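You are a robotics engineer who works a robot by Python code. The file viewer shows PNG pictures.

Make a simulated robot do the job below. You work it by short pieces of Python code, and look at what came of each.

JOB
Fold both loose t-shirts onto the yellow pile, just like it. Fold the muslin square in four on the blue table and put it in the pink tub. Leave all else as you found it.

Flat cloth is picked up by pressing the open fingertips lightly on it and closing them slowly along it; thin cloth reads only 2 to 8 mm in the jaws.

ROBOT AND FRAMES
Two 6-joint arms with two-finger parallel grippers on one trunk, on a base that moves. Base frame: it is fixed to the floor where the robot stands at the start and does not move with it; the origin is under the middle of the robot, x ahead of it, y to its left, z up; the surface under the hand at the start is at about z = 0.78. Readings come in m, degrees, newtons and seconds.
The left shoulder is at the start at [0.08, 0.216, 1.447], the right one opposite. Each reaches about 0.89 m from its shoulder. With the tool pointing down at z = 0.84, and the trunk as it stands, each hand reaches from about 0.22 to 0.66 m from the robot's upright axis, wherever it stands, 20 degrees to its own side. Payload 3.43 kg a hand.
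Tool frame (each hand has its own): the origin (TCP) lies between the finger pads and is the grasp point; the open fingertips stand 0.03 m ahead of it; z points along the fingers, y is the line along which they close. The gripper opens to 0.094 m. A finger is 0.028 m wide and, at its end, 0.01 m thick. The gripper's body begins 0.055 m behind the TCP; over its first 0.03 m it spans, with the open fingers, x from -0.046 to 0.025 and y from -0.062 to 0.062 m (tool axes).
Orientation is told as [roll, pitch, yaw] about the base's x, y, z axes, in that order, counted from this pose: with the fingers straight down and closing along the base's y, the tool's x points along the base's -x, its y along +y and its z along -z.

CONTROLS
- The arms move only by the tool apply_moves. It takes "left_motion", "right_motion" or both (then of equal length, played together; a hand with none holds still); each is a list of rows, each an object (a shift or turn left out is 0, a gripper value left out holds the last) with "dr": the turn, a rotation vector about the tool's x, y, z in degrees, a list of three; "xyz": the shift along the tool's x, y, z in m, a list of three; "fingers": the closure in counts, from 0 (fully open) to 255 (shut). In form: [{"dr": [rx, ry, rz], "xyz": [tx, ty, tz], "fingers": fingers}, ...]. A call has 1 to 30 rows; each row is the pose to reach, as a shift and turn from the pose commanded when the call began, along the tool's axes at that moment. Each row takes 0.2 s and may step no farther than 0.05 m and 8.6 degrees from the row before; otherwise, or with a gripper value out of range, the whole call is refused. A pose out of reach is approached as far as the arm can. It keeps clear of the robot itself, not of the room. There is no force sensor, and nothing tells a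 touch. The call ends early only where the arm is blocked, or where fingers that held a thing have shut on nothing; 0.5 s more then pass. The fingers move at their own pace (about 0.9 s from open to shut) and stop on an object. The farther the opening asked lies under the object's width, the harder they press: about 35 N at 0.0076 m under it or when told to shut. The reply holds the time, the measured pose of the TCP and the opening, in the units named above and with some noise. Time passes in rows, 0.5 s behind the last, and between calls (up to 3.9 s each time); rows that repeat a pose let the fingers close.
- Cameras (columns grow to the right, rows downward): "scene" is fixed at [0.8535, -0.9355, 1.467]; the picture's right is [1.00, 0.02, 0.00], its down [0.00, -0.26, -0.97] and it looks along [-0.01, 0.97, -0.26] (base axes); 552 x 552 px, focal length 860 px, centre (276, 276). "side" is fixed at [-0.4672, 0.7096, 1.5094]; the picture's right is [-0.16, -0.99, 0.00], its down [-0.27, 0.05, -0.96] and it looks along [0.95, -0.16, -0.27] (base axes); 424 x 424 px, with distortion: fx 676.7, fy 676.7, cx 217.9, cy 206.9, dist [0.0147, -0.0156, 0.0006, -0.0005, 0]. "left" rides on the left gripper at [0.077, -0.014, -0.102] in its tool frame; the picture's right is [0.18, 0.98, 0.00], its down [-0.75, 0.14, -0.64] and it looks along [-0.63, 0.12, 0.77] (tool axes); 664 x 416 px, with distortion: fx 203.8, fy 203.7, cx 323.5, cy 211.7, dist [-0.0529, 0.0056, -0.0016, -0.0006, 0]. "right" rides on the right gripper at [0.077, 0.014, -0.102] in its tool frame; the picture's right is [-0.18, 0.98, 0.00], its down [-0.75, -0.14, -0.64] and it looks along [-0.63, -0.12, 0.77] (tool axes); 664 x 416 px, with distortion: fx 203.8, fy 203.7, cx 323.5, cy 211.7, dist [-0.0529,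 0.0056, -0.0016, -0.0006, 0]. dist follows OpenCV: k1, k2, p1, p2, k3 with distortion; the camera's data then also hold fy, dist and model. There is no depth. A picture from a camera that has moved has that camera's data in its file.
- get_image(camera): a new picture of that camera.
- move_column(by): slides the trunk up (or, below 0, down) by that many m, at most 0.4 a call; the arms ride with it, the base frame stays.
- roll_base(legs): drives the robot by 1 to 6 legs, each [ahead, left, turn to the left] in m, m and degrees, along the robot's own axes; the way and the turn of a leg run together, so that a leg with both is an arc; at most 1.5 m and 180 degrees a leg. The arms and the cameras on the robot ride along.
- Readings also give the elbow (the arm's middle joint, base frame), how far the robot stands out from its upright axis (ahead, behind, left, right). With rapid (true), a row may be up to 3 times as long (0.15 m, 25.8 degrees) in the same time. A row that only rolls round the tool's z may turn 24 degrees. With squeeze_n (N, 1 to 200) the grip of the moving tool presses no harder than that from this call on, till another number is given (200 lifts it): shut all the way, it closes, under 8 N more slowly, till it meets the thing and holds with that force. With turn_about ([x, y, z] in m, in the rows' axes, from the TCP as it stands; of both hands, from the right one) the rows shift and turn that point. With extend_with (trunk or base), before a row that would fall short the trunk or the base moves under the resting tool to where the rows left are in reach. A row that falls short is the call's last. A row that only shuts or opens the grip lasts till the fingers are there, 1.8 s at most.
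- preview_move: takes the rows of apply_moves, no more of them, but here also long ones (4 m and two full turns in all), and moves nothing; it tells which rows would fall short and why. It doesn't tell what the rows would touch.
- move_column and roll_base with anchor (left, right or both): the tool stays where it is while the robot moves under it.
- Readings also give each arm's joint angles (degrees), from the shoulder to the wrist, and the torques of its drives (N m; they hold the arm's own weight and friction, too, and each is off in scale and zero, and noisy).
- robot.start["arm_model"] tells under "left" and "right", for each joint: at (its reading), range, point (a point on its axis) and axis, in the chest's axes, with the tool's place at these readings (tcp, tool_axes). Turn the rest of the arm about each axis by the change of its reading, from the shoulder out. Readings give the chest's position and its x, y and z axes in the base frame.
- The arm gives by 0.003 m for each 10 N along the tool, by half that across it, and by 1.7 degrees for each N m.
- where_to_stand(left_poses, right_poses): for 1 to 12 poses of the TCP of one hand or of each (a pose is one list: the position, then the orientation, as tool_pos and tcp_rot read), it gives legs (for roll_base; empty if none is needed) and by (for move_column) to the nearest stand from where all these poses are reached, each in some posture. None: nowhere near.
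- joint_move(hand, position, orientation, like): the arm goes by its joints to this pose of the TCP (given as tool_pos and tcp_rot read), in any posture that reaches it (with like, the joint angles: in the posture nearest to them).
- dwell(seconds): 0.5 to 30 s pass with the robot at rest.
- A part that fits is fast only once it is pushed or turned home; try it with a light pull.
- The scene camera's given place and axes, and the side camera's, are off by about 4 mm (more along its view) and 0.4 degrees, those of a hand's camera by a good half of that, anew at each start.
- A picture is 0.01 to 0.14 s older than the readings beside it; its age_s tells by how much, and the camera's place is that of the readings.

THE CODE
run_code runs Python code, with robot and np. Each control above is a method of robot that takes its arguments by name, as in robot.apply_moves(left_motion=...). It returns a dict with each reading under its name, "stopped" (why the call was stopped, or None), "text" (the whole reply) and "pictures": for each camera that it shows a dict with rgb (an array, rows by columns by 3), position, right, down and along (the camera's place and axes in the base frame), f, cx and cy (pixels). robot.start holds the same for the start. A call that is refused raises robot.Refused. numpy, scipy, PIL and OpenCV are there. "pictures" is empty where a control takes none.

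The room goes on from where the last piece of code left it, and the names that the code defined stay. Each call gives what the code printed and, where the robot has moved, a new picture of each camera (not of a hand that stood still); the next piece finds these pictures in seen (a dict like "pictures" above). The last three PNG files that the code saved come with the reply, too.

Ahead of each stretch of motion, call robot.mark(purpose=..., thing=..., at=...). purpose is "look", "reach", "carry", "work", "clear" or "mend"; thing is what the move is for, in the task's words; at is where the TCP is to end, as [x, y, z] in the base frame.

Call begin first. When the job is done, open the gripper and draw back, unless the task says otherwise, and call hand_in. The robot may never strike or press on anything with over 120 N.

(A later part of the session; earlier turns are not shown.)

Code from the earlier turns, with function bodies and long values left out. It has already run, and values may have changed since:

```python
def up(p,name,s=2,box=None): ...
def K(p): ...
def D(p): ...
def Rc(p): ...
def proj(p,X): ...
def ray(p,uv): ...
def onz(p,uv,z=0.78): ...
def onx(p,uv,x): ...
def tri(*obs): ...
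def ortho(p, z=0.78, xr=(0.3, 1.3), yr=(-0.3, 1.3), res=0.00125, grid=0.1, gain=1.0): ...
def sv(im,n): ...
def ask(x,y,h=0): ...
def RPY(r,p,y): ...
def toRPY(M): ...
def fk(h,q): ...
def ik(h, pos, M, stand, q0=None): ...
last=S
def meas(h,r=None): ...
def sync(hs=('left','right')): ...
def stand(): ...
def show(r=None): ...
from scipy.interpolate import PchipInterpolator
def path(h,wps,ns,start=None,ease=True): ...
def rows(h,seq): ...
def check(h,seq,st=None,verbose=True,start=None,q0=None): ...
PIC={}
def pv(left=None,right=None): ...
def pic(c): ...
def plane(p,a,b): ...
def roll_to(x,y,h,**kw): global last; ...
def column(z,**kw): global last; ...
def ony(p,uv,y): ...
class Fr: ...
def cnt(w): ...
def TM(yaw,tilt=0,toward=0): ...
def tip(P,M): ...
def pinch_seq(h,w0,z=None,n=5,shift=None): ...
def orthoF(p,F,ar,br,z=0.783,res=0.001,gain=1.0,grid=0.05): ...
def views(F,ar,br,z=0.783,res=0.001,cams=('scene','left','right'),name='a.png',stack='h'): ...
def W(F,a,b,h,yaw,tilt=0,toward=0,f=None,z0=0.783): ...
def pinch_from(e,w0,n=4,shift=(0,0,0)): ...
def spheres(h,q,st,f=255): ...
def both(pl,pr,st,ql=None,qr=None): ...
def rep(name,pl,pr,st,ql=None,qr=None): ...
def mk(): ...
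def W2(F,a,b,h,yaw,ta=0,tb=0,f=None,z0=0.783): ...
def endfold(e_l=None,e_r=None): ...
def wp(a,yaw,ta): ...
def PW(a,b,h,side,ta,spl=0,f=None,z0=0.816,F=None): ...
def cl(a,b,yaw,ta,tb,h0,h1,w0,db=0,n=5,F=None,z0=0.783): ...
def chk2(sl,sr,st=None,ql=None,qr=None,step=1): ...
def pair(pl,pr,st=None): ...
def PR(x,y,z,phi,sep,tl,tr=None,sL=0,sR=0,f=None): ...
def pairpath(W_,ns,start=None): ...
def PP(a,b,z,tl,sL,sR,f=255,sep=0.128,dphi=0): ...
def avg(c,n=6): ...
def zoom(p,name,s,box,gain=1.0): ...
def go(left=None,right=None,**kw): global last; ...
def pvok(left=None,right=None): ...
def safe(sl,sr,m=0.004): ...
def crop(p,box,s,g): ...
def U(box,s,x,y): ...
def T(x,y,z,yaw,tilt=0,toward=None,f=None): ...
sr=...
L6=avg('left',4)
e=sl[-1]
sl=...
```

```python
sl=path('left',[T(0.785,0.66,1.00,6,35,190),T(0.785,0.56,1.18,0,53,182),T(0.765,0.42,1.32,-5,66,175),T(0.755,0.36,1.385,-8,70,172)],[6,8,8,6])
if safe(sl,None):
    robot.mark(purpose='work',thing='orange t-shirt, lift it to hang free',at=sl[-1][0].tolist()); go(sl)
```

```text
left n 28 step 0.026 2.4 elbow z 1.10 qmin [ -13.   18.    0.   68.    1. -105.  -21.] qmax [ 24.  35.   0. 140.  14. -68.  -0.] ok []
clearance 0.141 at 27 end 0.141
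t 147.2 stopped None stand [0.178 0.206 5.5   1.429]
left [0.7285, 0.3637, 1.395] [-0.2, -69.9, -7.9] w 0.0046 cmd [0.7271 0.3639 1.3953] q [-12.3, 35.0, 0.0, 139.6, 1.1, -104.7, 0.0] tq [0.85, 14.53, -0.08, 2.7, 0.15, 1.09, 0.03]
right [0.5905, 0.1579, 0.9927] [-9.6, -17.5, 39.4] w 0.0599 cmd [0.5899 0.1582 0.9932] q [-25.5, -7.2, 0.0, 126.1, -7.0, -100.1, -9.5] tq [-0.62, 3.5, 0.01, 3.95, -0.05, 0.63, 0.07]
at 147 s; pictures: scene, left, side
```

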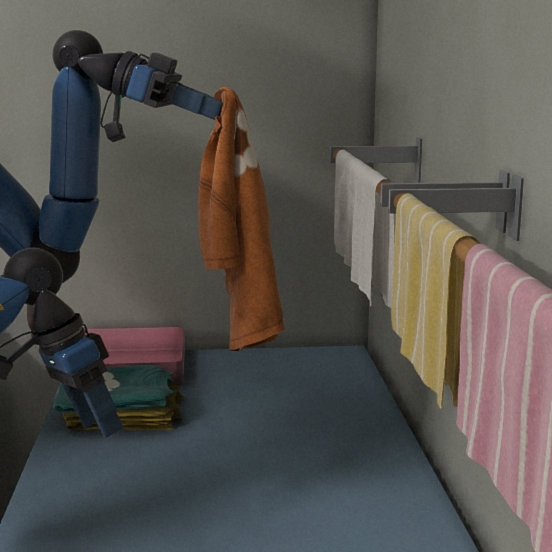

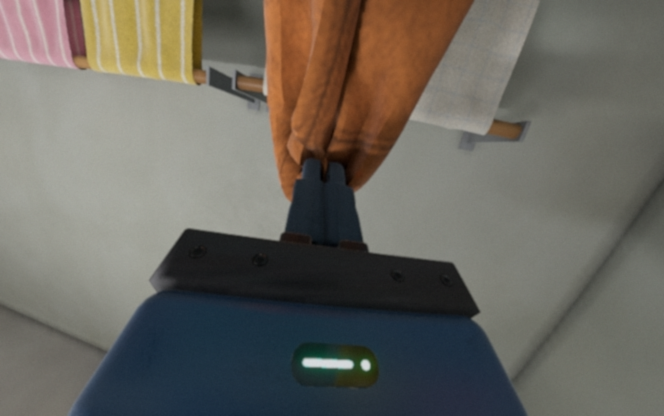

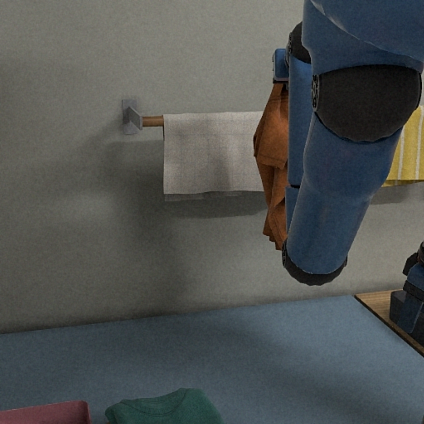

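```python
zoom(avg('scene',8),'a.png',4.5,(170,70,310,365),1.9); zoom(avg('side',6),'b.png',6,(235,60,315,265),1.8); zoom(avg('left',4),'c.png',4,(230,0,500,220),1.5)
```

```text
at 153 s; pictures: a.png, b.png, c.png
```

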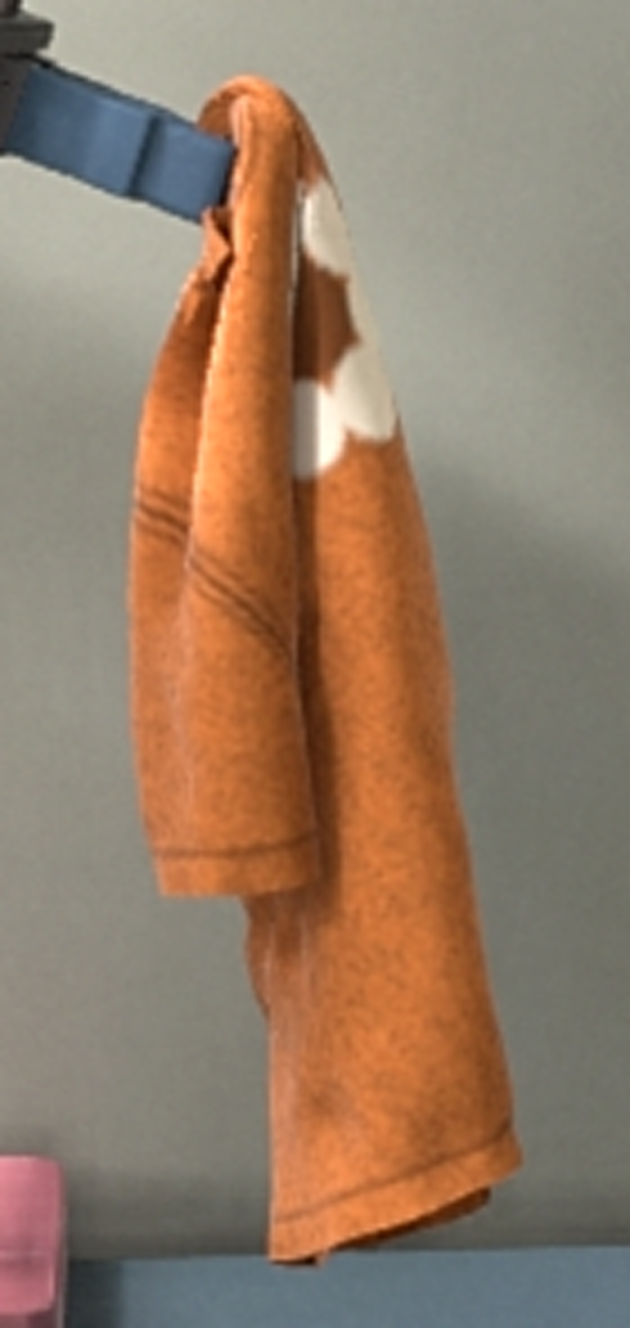

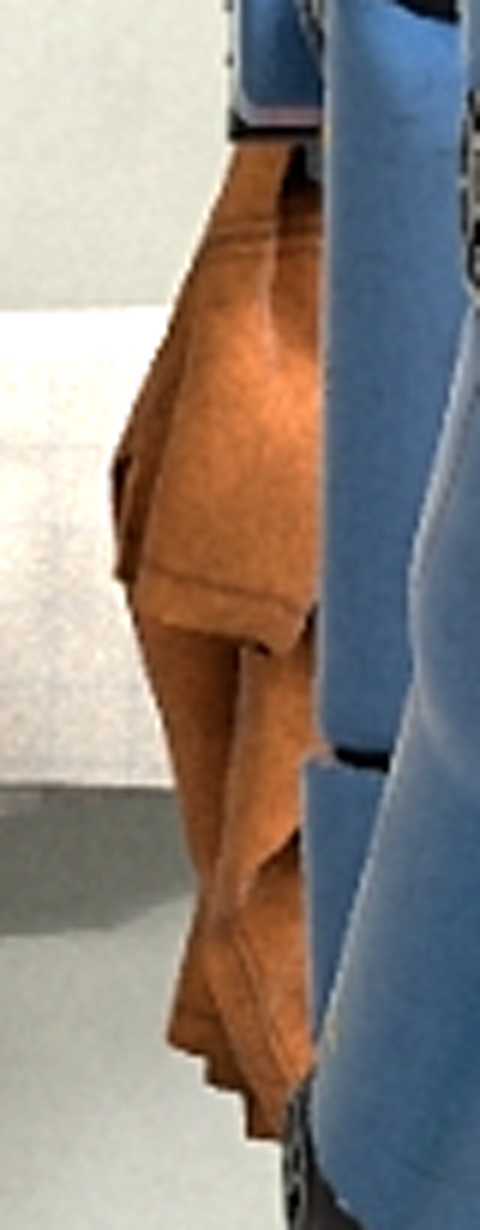

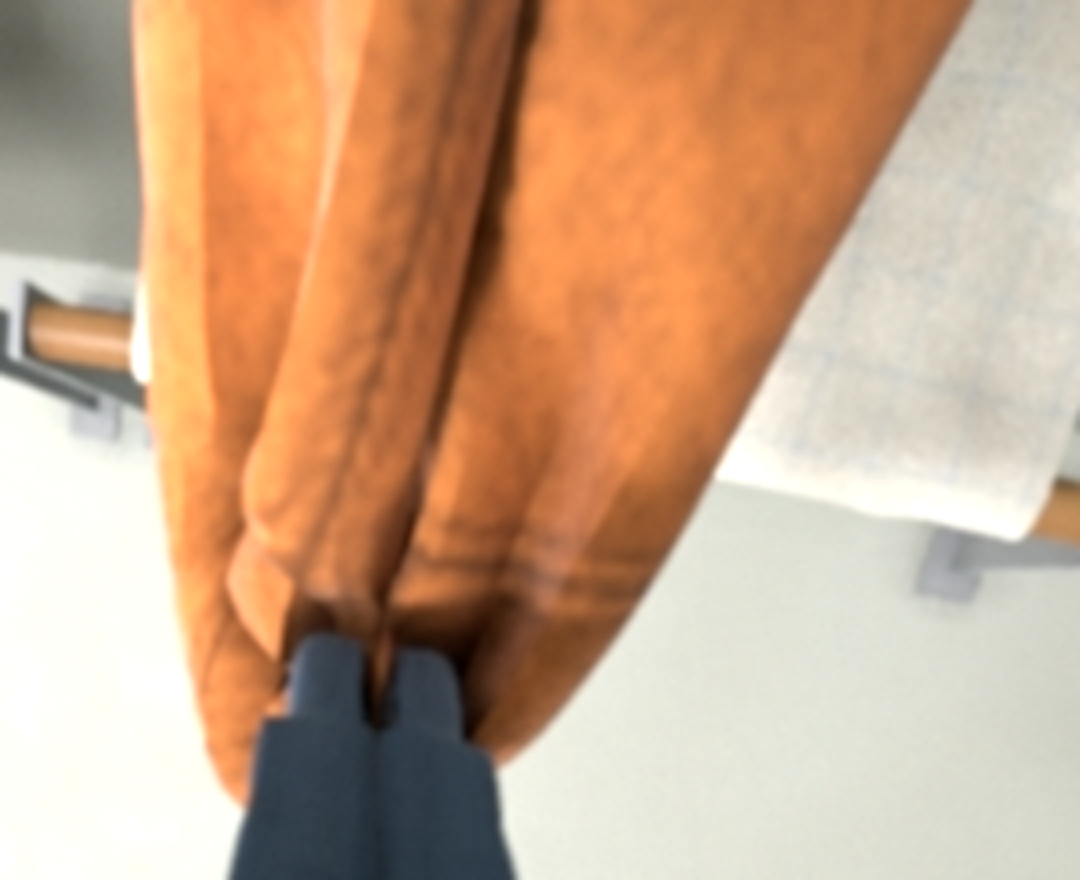

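```python
st=stand(); st[3]=1.50
def lp(h,W_,ns,start):
    """path in (x,y,z,yaw,tilt,toward,fingers) of the fingertip"""
    A=np.array([start]+list(W_),float); t=np.r_[0,np.cumsum(ns)]; V=PchipInterpolator(t,A)(np.arange(1,t[-1]+1))
    return [T(*v[:6],f=int(round(v[6]))) for v in V]
curL=[0.755,0.36,1.385+0.071,-8,70,172,255]
Wl=[[0.745,0.35,1.35,-50,56,170,255],[0.73,0.335,1.275,-125,47,165,255],[0.725,0.33,1.265,-172,45,162,255]]
sl=lp('left',Wl,[8,11,7],curL)
ok=check('left',sl,st,start=T(*curL[:6]))
if ok:
    robot.mark(purpose='work',thing='orange t-shirt, turn its front toward me',at=sl[-1][0].tolist())
    column(1.50)
    if safe(sl,None): go(sl); curL=Wl[-1]
```

```text
left n 26 step 0.015 7.0 elbow z 1.17 qmin [ -14.   19.    0.  133.    1. -107. -159.] qmax [ -13.   33.    0.  140.    7. -105.   -5.] ok []
t 153.9 stopped None stand [0.178 0.206 5.5   1.5  ]
left [0.7272, 0.3644, 1.4657] [-0.2, -69.9, -7.8] w 0.0046 cmd [0.7272 0.3644 1.4657] q [-12.2, 34.7, 0.0, 139.8, 1.1, -104.6, 0.0] tq [0.48, 15.37, -0.11, 2.32, 0.06, 0.95, 0.0]
right [0.5899, 0.158, 1.0629] [-9.6, -17.5, 39.4] w 0.0599 cmd [0.5899 0.158  1.0629] q [-25.5, -7.3, 0.0, 125.9, -7.0, -99.9, -9.5] tq [-0.9, 3.63, -0.08, 4.06, -0.09, 0.6, -0.02]
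left n 26 step 0.014 7.0 elbow z 1.17 qmin [ -14.   19.    0.  133.    1. -107. -159.] qmax [ -13.   33.    0.  140.    7. -105.   -5.] ok []
clearance 0.143 at 0 end 0.152
t 160.2 stopped None stand [0.178 0.206 5.5   1.5  ]
left [0.7056, 0.3364, 1.286] [23.6, 39.6, -163.6] w 0.0044 cmd [0.7048 0.3366 1.2862] q [-13.3, 18.8, 0.0, 132.8, 7.4, -106.8, -159.1] tq [0.82, 13.41, -0.11, 4.19, 0.26, 0.69, 0.02]
right [0.5905, 0.1581, 1.0634] [-9.6, -17.5, 39.4] w 0.0599 cmd [0.5899 0.158  1.0629] q [-25.5, -7.3, 0.0, 126.0, -7.0, -99.9, -9.5] tq [-1.08, 3.3, -0.27, 3.99, -0.06, 0.65, 0.01]
at 160 s; pictures: scene, right, left, side
```

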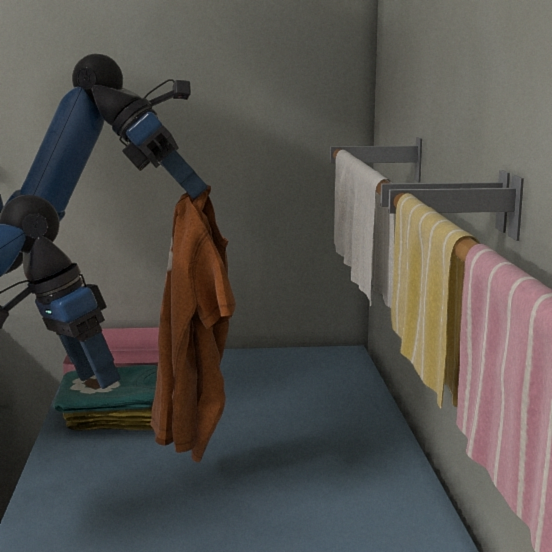

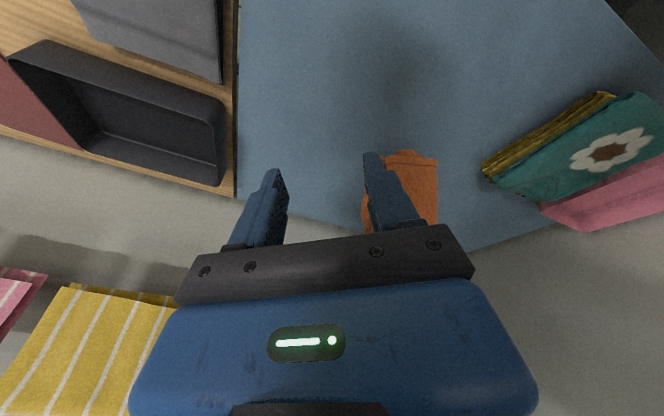

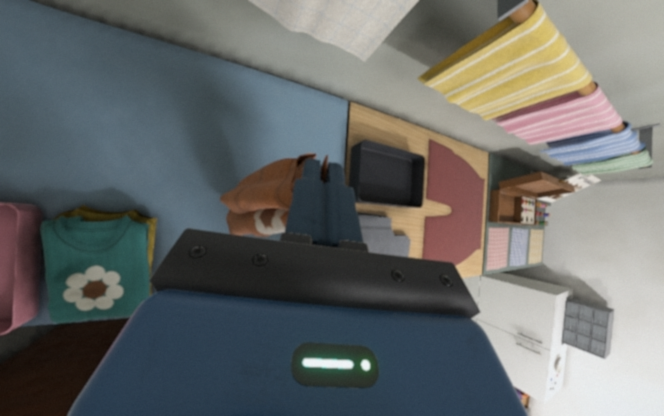

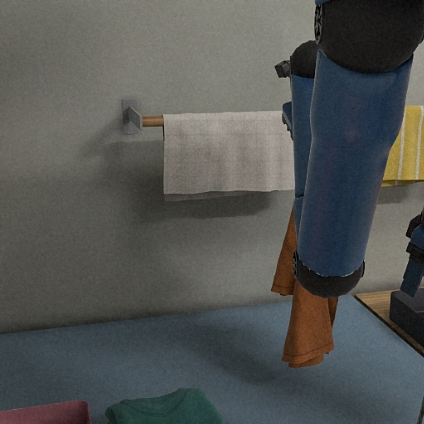

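```python
zoom(avg('scene',10),'a.png',8,(150,170,260,340),2.1); zoom(avg('left',4),'b.png',7,(210,130,370,250),1.7); zoom(PIC['scene'],'c.png',6,(135,320,250,470),2.1)
```

```text
at 161 s; pictures: a.png, b.png, c.png
```

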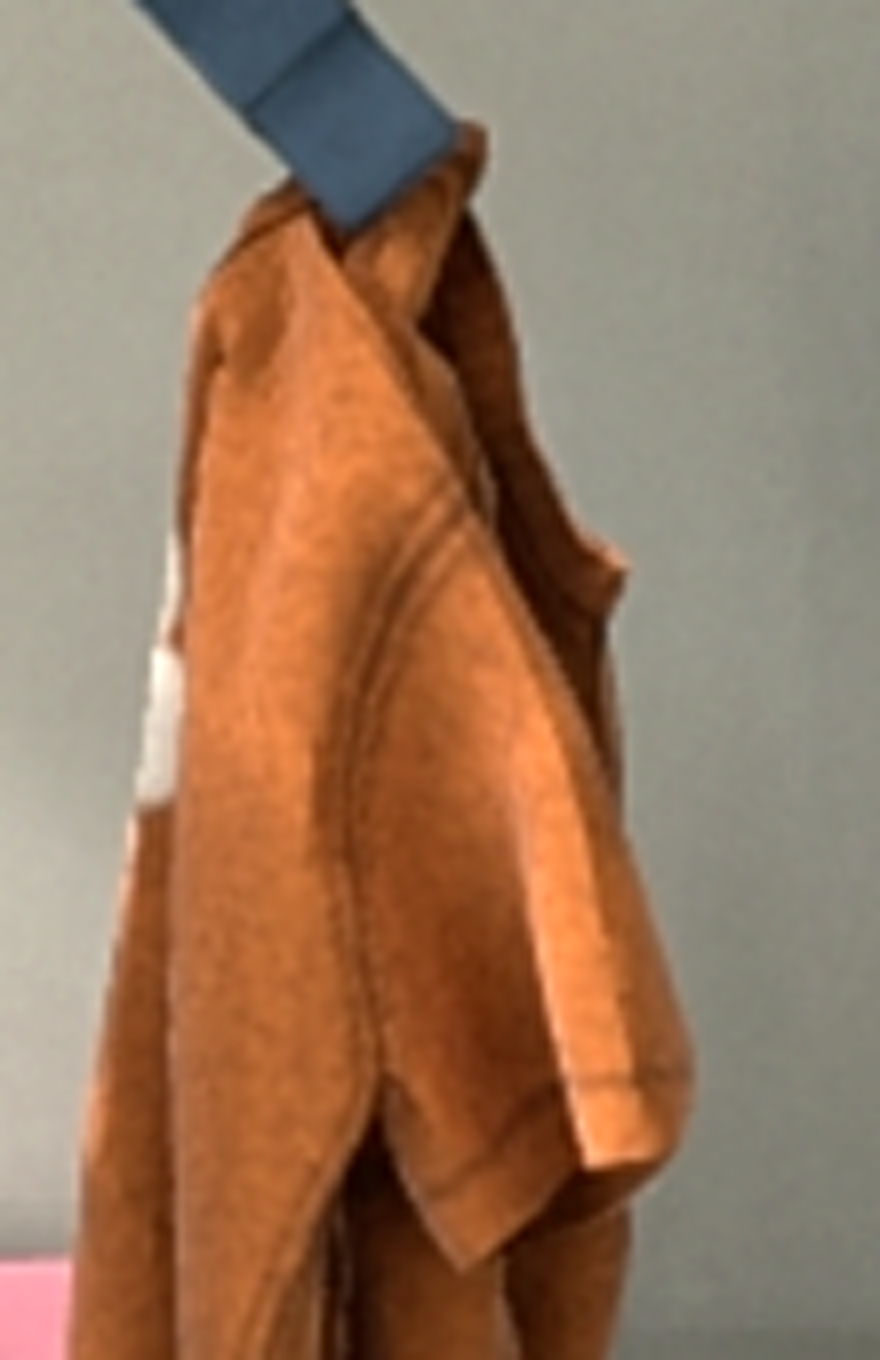

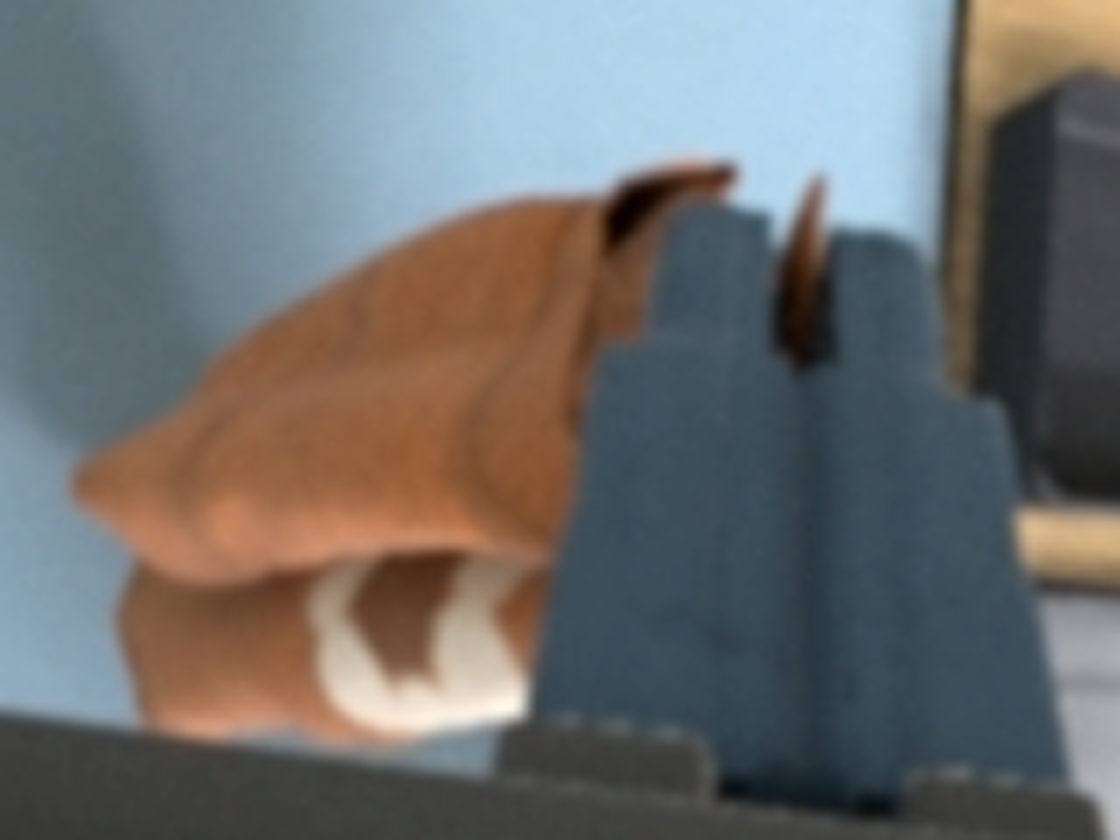

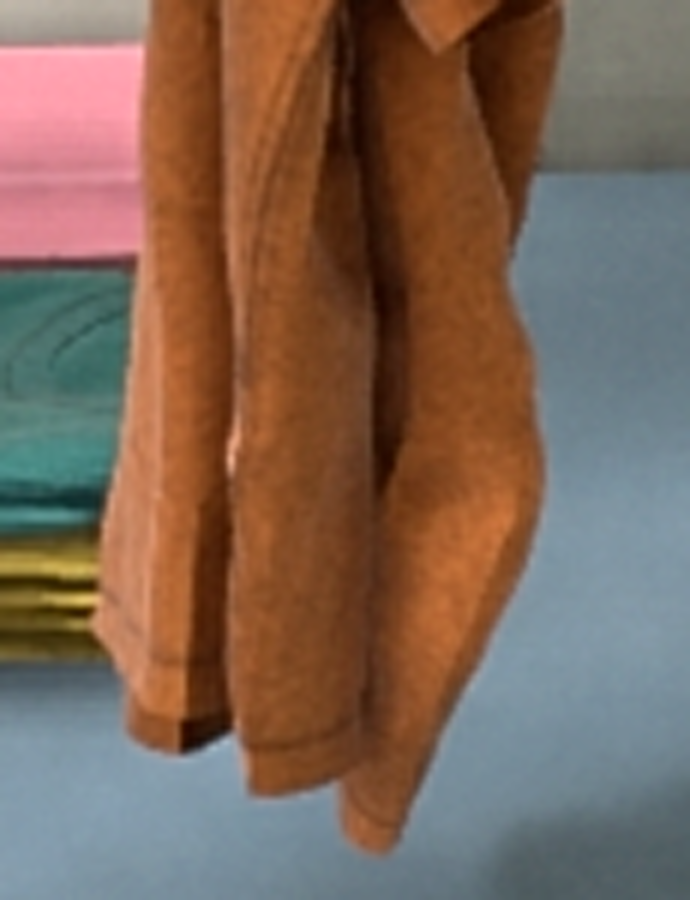

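```python
sc=PIC['scene']; print(ony(sc,[[207.6,232],[197.5,304],[235,303],[228,241]],0.31), proj(sc,[0.725,0.33,1.265]))
curR=[0.60,0.16,0.965+0.071,38,20,190,cnt(0.06)]
Wr=[[0.68,0.16,1.12,70,45,240,cnt(0.055)],[0.755,0.195,1.235,103,68,283,cnt(0.05)]]
sr=lp('right',Wr,[8,9],curR)
if safe(None,sr):
    robot.mark(purpose='reach',thing='orange t-shirt, its shoulder',at=sr[-1][0].tolist()); go(None,sr); curR=Wr[-1]
zoom(avg('right',4),'a.png',4,(190,0,480,260),1.5)
```

```text
[[0.7331 0.31   1.2051]
 [0.7156 0.31   1.094 ]
 [0.7723 0.31   1.0958]
 [0.7631 0.31   1.1916]] [[202.55763081 189.65820484]]
right n 17 step 0.017 5.7 elbow z 1.14 qmin [ -23.   -9.    0.   84.   -5. -112.  -69.] qmax [  9.  32.   0. 130.  76. -90. -15.] ok []
clearance 0.128 at 16 end 0.128
t 165.3 stopped None stand [0.178 0.206 5.5   1.5  ]
left [0.7068, 0.3366, 1.2861] [23.7, 39.5, -163.4] w 0.0044 cmd [0.7048 0.3366 1.2862] q [-13.3, 18.9, 0.0, 132.7, 7.4, -106.8, -159.0] tq [0.52, 13.1, -0.07, 4.3, 0.24, 0.68, -0.04]
right [0.7618, 0.1682, 1.2472] [-0.2, -68.0, 103.1] w 0.0509 cmd [0.7613 0.1679 1.2462] q [7.0, 32.8, 0.0, 83.7, 75.5, -112.1, -69.3] tq [-1.41, 11.51, 0.37, 3.03, 1.18, 0.62, 0.06]
at 166 s; pictures: scene, right, side, a.png
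```

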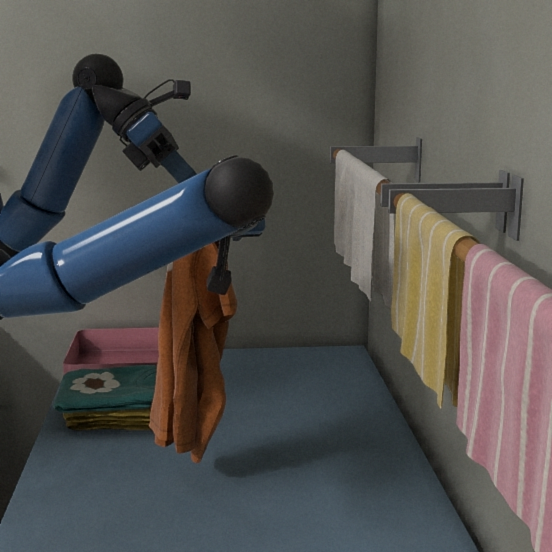

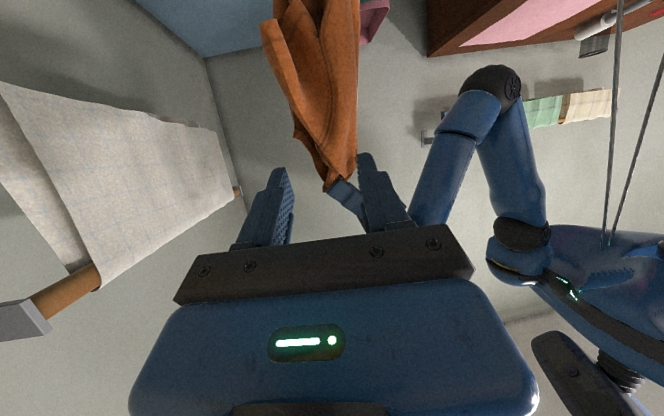

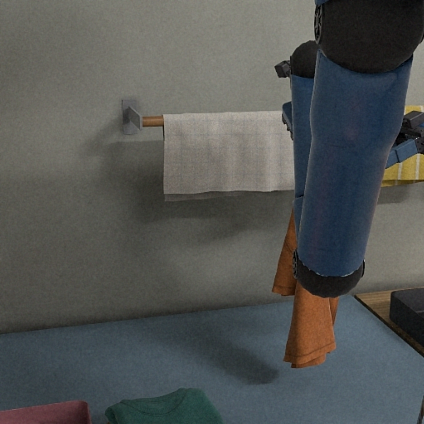

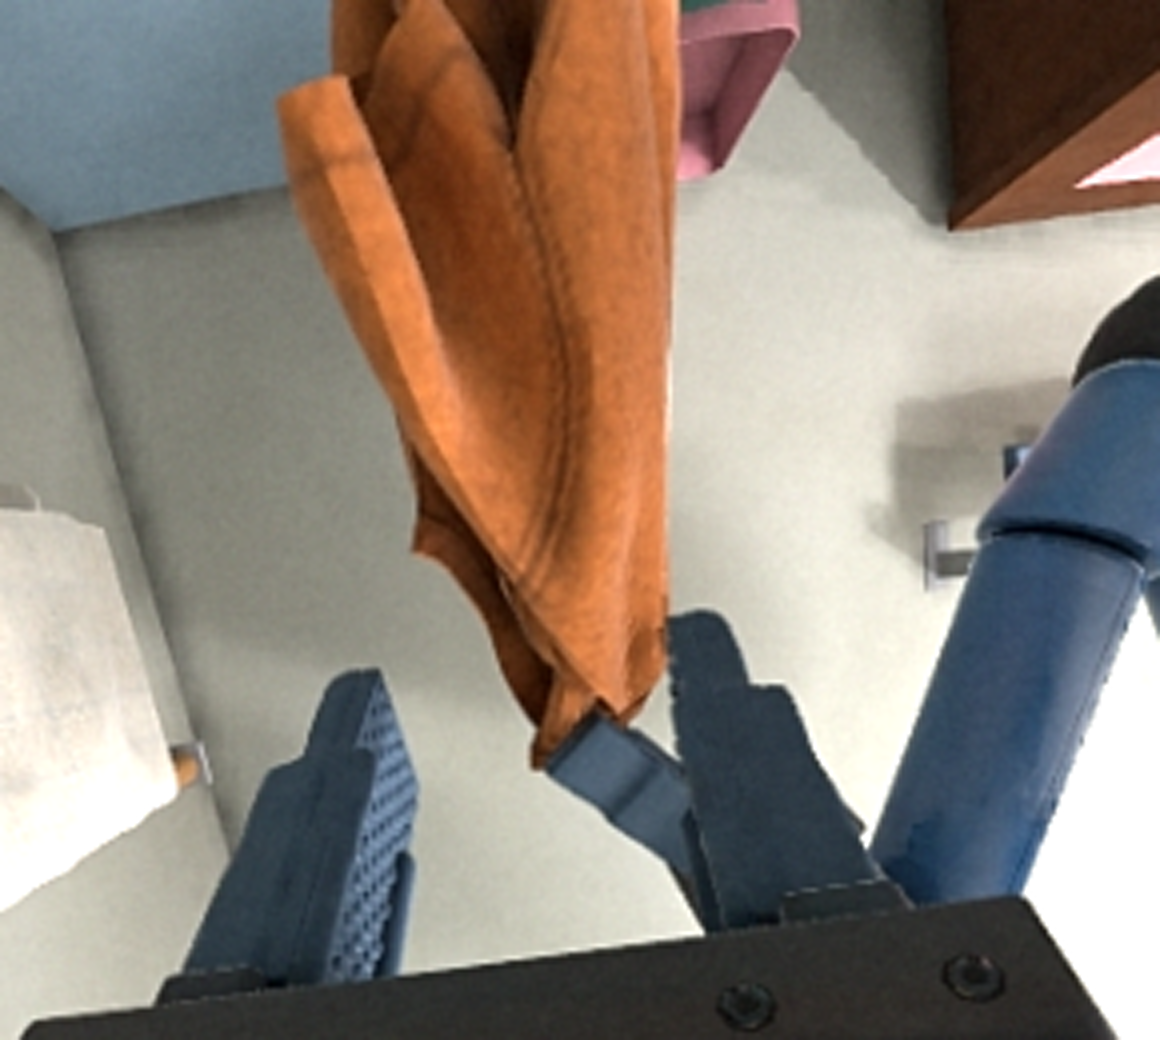

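```python
R7=PIC['right']; bR=(190,0)
pl,Ml=meas('left'); tipL=pl+0.03*Ml[:,2]+0.012*Ml[:,1]*(1 if Ml[1,1]<0 else -1)
oS=np.array(U((150,170),8,405,182))-proj(sc,tipL)[0]; oR=np.array(U(bR,4,575,738))-proj(R7,tipL)[0]; print(tipL,oS,oR)
for nm,s_,r_ in (('shoulder',(462,498),(520,585)),('armpit',(381,1075),(515,150)),('cuff',(585,1168),(347,75)),('far neck',(625,570),(415,550)),('cuff low',(462,1270),(400,0))):
    print(nm,tri((sc,np.array(U((150,170),8,*s_))-oS),(R7,np.array(U(bR,4,*r_))-oR)),tri((sc,np.array(U((150,170),8,*s_))-oS),(R7,np.array(U(bR,4,*r_)))))
```

```text
[0.72718867 0.31862946 1.2686254 ] [-3.04569117  3.87475656] [ 0.15147561 -3.0936898 ]
shoulder (array([0.7399, 0.2917, 1.2152]), [0.0009, 0.0009]) (array([0.7377, 0.3074, 1.2118]), [0.0001, 0.0001])
armpit (array([0.7216, 0.2949, 1.1045]), [0.0001, 0.0001]) (array([0.7235, 0.2804, 1.1085]), [0.0007, 0.0007])
cuff (array([0.7618, 0.2756, 1.0928]), [0.001, 0.001]) (array([0.7621, 0.2654, 1.0959]), [0.0005, 0.0005])
far neck (array([0.7684, 0.297 , 1.2005]), [0.0002, 0.0002]) (array([0.7669, 0.3192, 1.1957]), [0.0003, 0.0003])
cuff low (array([0.7397, 0.3013, 1.0642]), [0.0045, 0.0045]) (array([0.7404, 0.2913, 1.0674]), [0.0042, 0.0042])
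at 166 s; pictures: none, as the robot has not moved
```

```python
Wr=[[0.744,0.262,1.220,104,68,284,cnt(0.04)]]
sr=lp('right',Wr,[4],curR)
if safe(None,sr): go(None,sr); curR=Wr[-1]
R8=avg('right',4); zoom(R8,'a.png',4,(190,0,480,260),1.5); zoom(avg('left',3),'b.png',5,(210,110,450,260),1.7)
```

```text
right n 4 step 0.017 0.3 elbow z 1.21 qmin [  -0.   31.    0.   84.   73. -111.  -69.] qmax [   5.   32.    0.   84.   75. -106.  -69.] ok []
clearance 0.07 at 3 end 0.07
t 167.1 stopped None stand [0.178 0.206 5.5   1.5  ]
left [0.7062, 0.3365, 1.2864] [23.7, 39.5, -163.4] w 0.0044 cmd [0.7048 0.3366 1.2862] q [-13.3, 18.9, 0.0, 132.7, 7.4, -106.8, -159.0] tq [0.44, 12.71, -0.11, 4.42, 0.15, 0.75, -0.04]
right [0.7508, 0.2349, 1.2321] [-0.1, -68.0, 104.1] w 0.0399 cmd [0.7507 0.235  1.2312] q [-0.4, 31.3, 0.0, 83.5, 72.7, -106.2, -69.4] tq [-0.26, 10.88, 0.16, 3.89, 1.18, 0.69, 0.09]
at 167 s; pictures: scene, right, side, a.png, b.png
```

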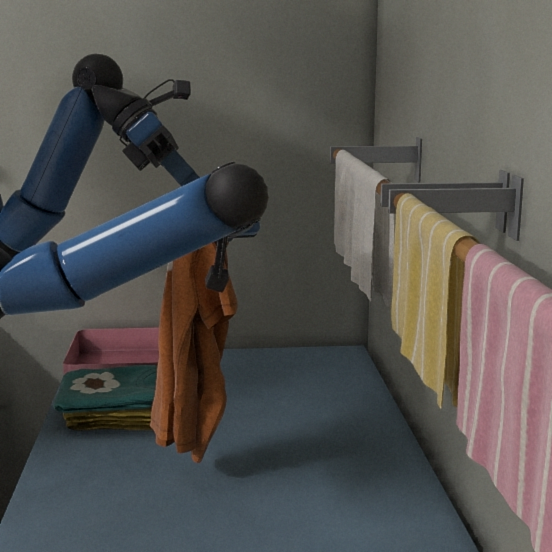

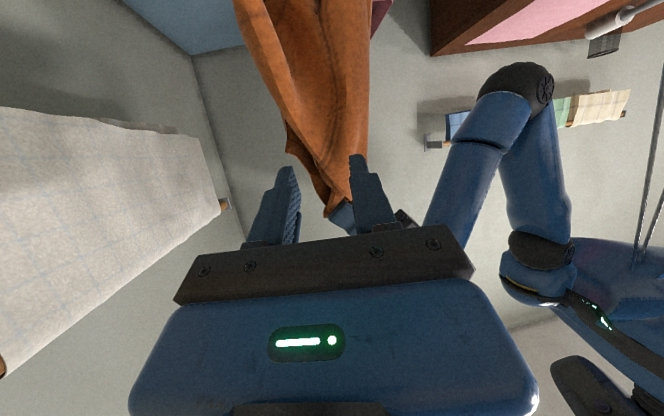

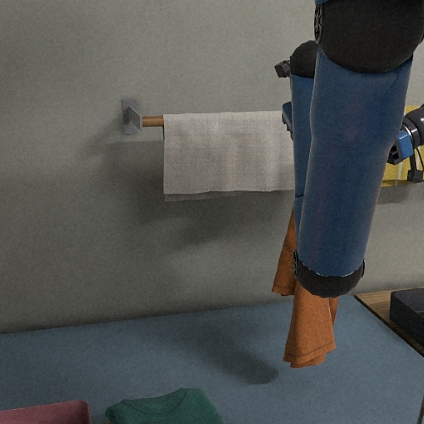

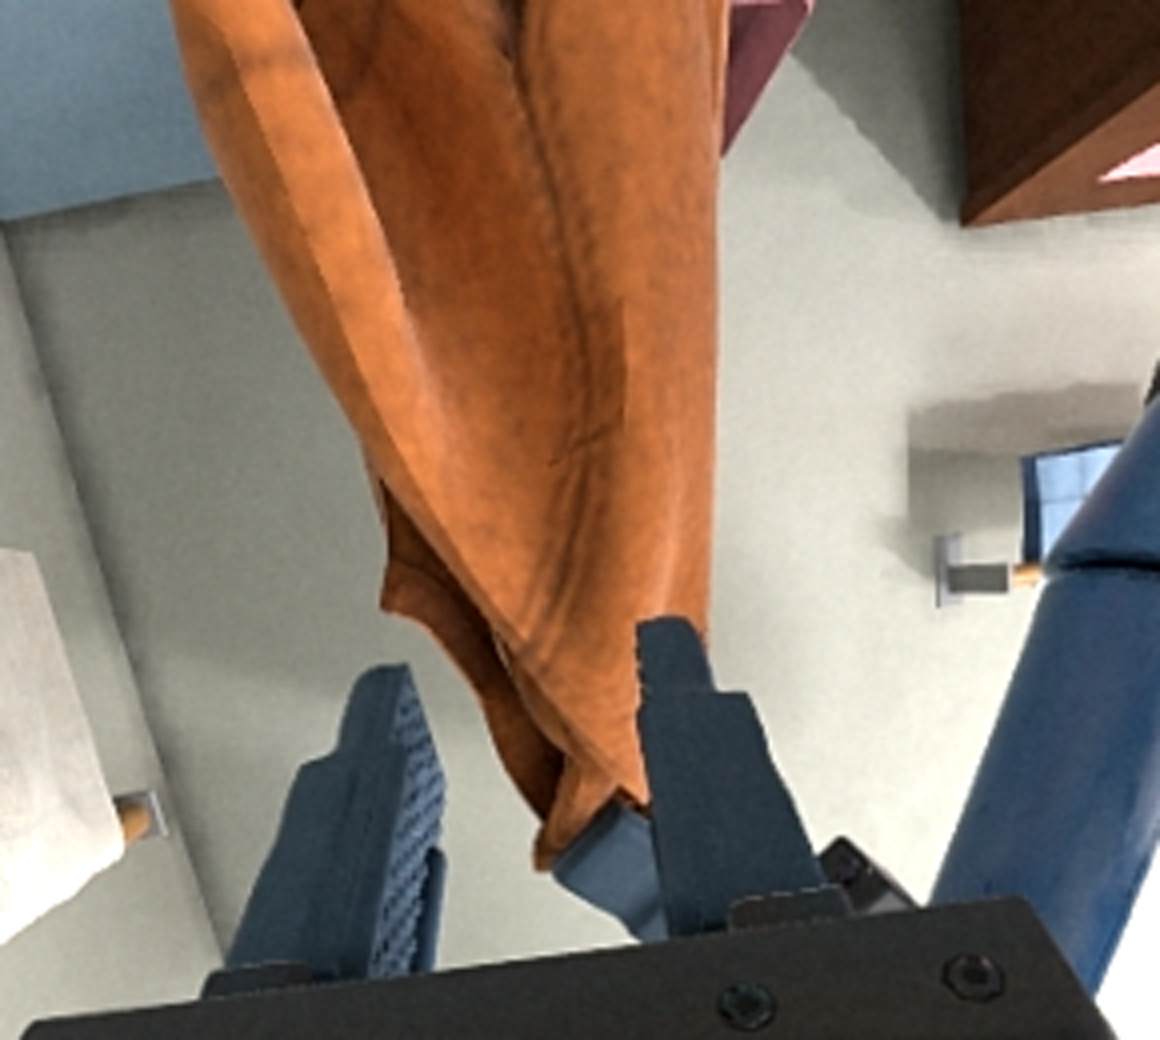

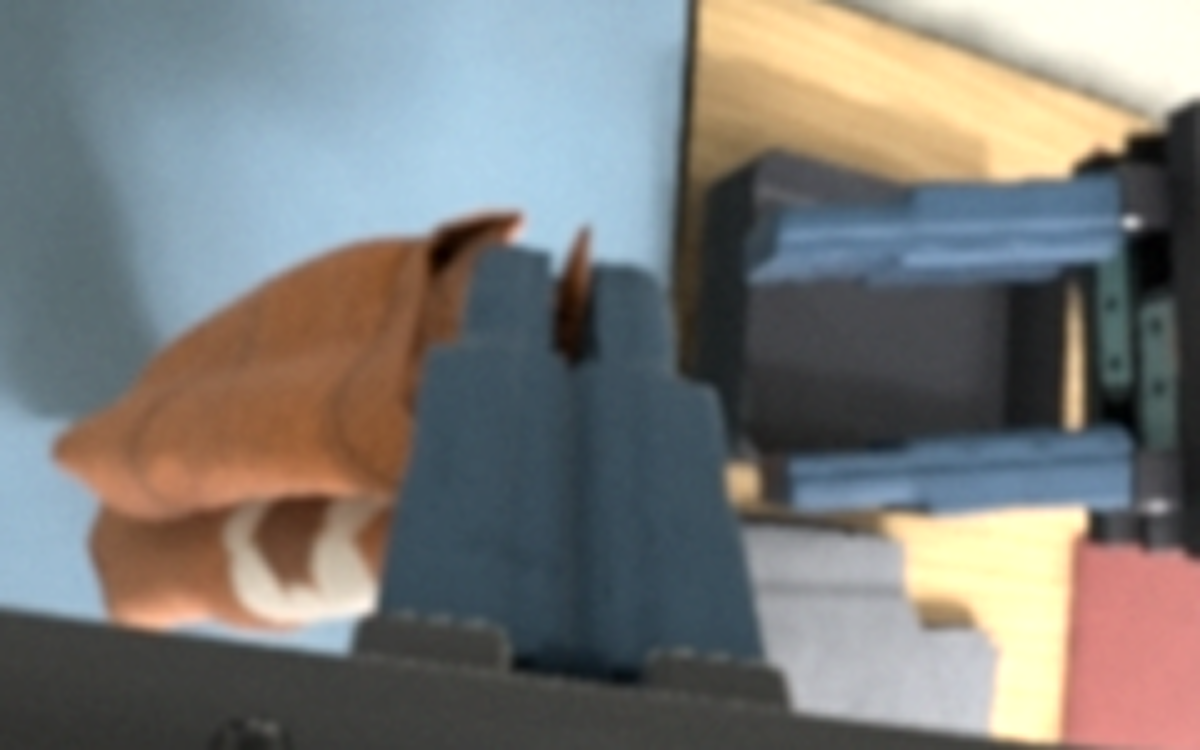

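```python
for nm,a_,b_ in (('shoulder',(520,585),(530,650)),('armpit',(515,150),(515,65)),('far neck',(415,550),(382,608)),('left tip',(575,738),(585,832)),('cuff seam',(335,160),(262,68))):
    print(nm,tri((R7,U(bR,4,*a_)),(R8,U(bR,4,*b_))))
LL=PIC['left']
print('far neck L',tri((R8,U(bR,4,382,608)),(LL,U((210,110),5,520,215))))
```

```text
shoulder (array([0.7376, 0.2992, 1.2116]), [0.0013, 0.0013])
armpit (array([0.7215, 0.2913, 1.1033]), [0.0002, 0.0002])
far neck (array([0.7672, 0.3102, 1.1964]), [0.0002, 0.0002])
left tip (array([0.7236, 0.335 , 1.2675]), [0.0001, 0.0001])
cuff seam (array([0.7681, 0.2871, 1.1021]), [0.0004, 0.0004])
far neck L (array([0.767 , 0.318 , 1.1964]), [0.0001, 0.0001])
at 167 s; pictures: none, as the robot has not moved
```

```python
for y in (76,104,132): print(y,TM(y,68,284)[:,1].round(2))
yw=max((78,130),key=lambda y:abs(TM(y,68,284)[:,1]@[0.85,0.2,0.5])); print(yw)
Wr=[[0.738,0.288,1.214,yw,68,284,cnt(0.036)],[0.731,0.320,1.203,yw,68,284,cnt(0.036)]]
sr=lp('right',Wr,[4,3],curR)
if safe(None,sr): go(None,sr); curR=Wr[-1]
zoom(avg('right',3),'a.png',4,(190,0,480,260),1.5); zoom(avg('left',3),'b.png',5,(210,110,450,260),1.7)
```

```text
76 [-0.9  -0.04  0.44]
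104 [-0.97 -0.24 -0.  ]
132 [-0.81 -0.38 -0.44]
130
right n 7 step 0.013 9.8 elbow z 1.20 qmin [  -7.   29.    0.   83.   70. -106.  -95.] qmax [  -1.   31.    0.   84.   73. -100.  -79.] ok []
clearance 0.043 at 6 end 0.043
at 167 s; pictures: a.png, b.png
```

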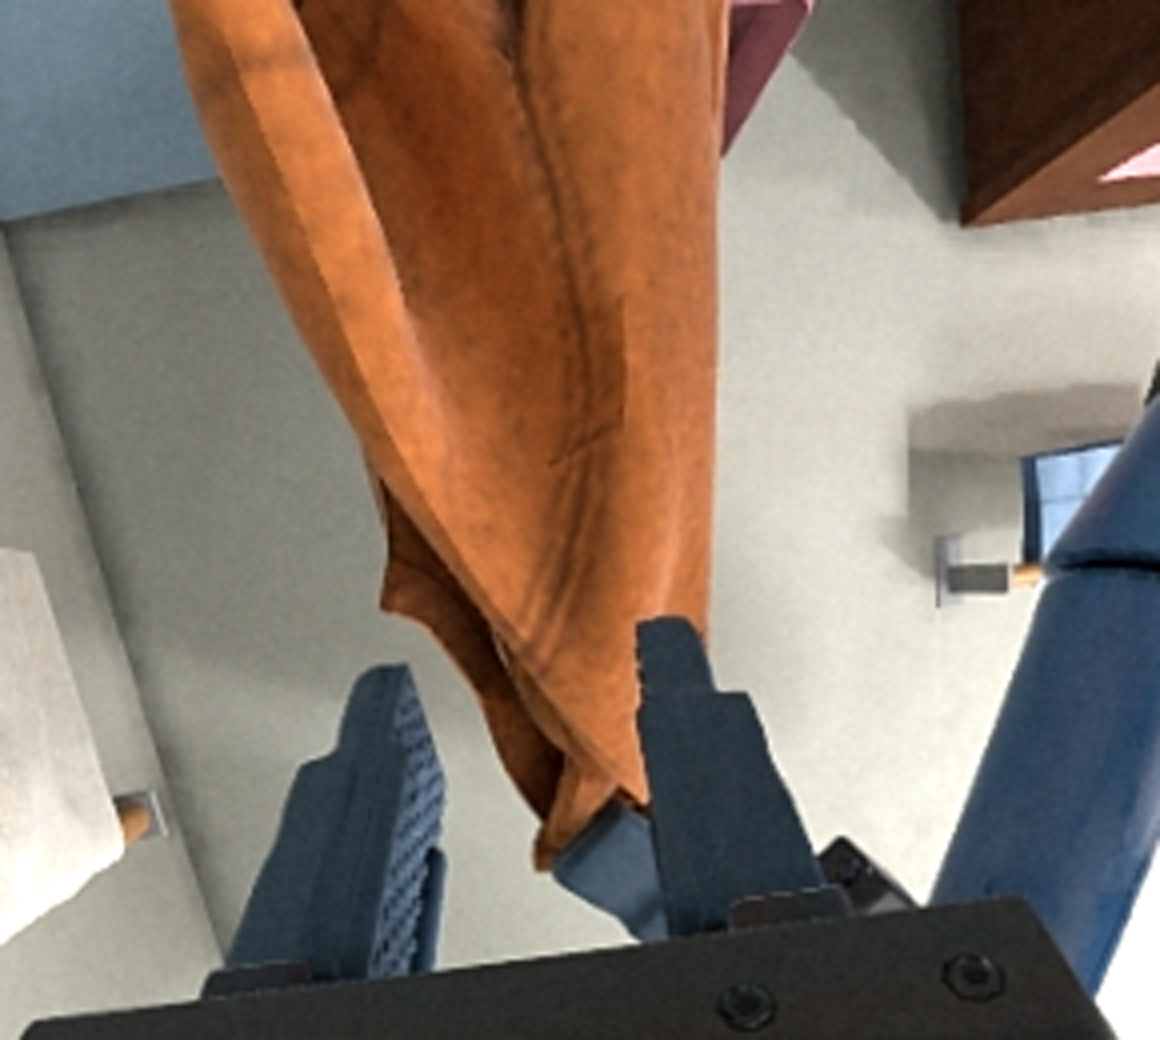

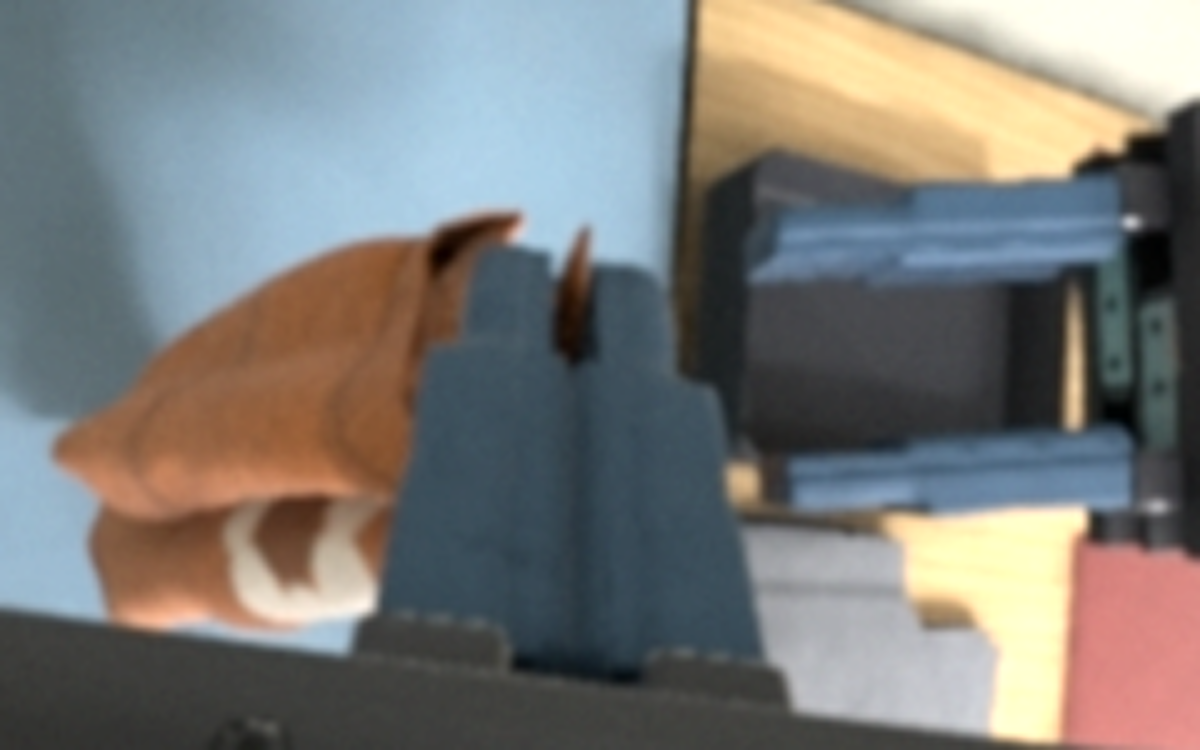

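```python
sr=lp('right',Wr,[6,3],curR)
if safe(None,sr): go(None,sr); curR=Wr[-1]
zoom(avg('right',3),'a.png',4,(190,0,480,260),1.5); zoom(avg('left',3),'b.png',5,(210,110,450,260),1.7)
```

```text
right n 9 step 0.014 6.9 elbow z 1.20 qmin [  -7.   29.    0.   83.   70. -106.  -95.] qmax [  -0.   31.    0.   84.   73. -100.  -76.] ok []
clearance 0.043 at 8 end 0.043
t 169.4 stopped None stand [0.178 0.206 5.5   1.5  ]
left [0.7062, 0.3368, 1.2864] [23.7, 39.5, -163.4] w 0.0044 cmd [0.7048 0.3366 1.2862] q [-13.3, 18.9, 0.0, 132.7, 7.4, -106.9, -159.0] tq [0.52, 12.71, -0.07, 4.43, 0.21, 0.75, -0.06]
right [0.7376, 0.2935, 1.2152] [-47.4, -56.4, 156.6] w 0.0369 cmd [0.7377 0.293  1.2142] q [-6.9, 29.9, 0.0, 82.6, 70.1, -99.9, -95.6] tq [-1.62, 11.13, 0.06, 3.86, 1.24, 0.73, 0.08]
at 170 s; pictures: scene, right, side, a.png, b.png
```

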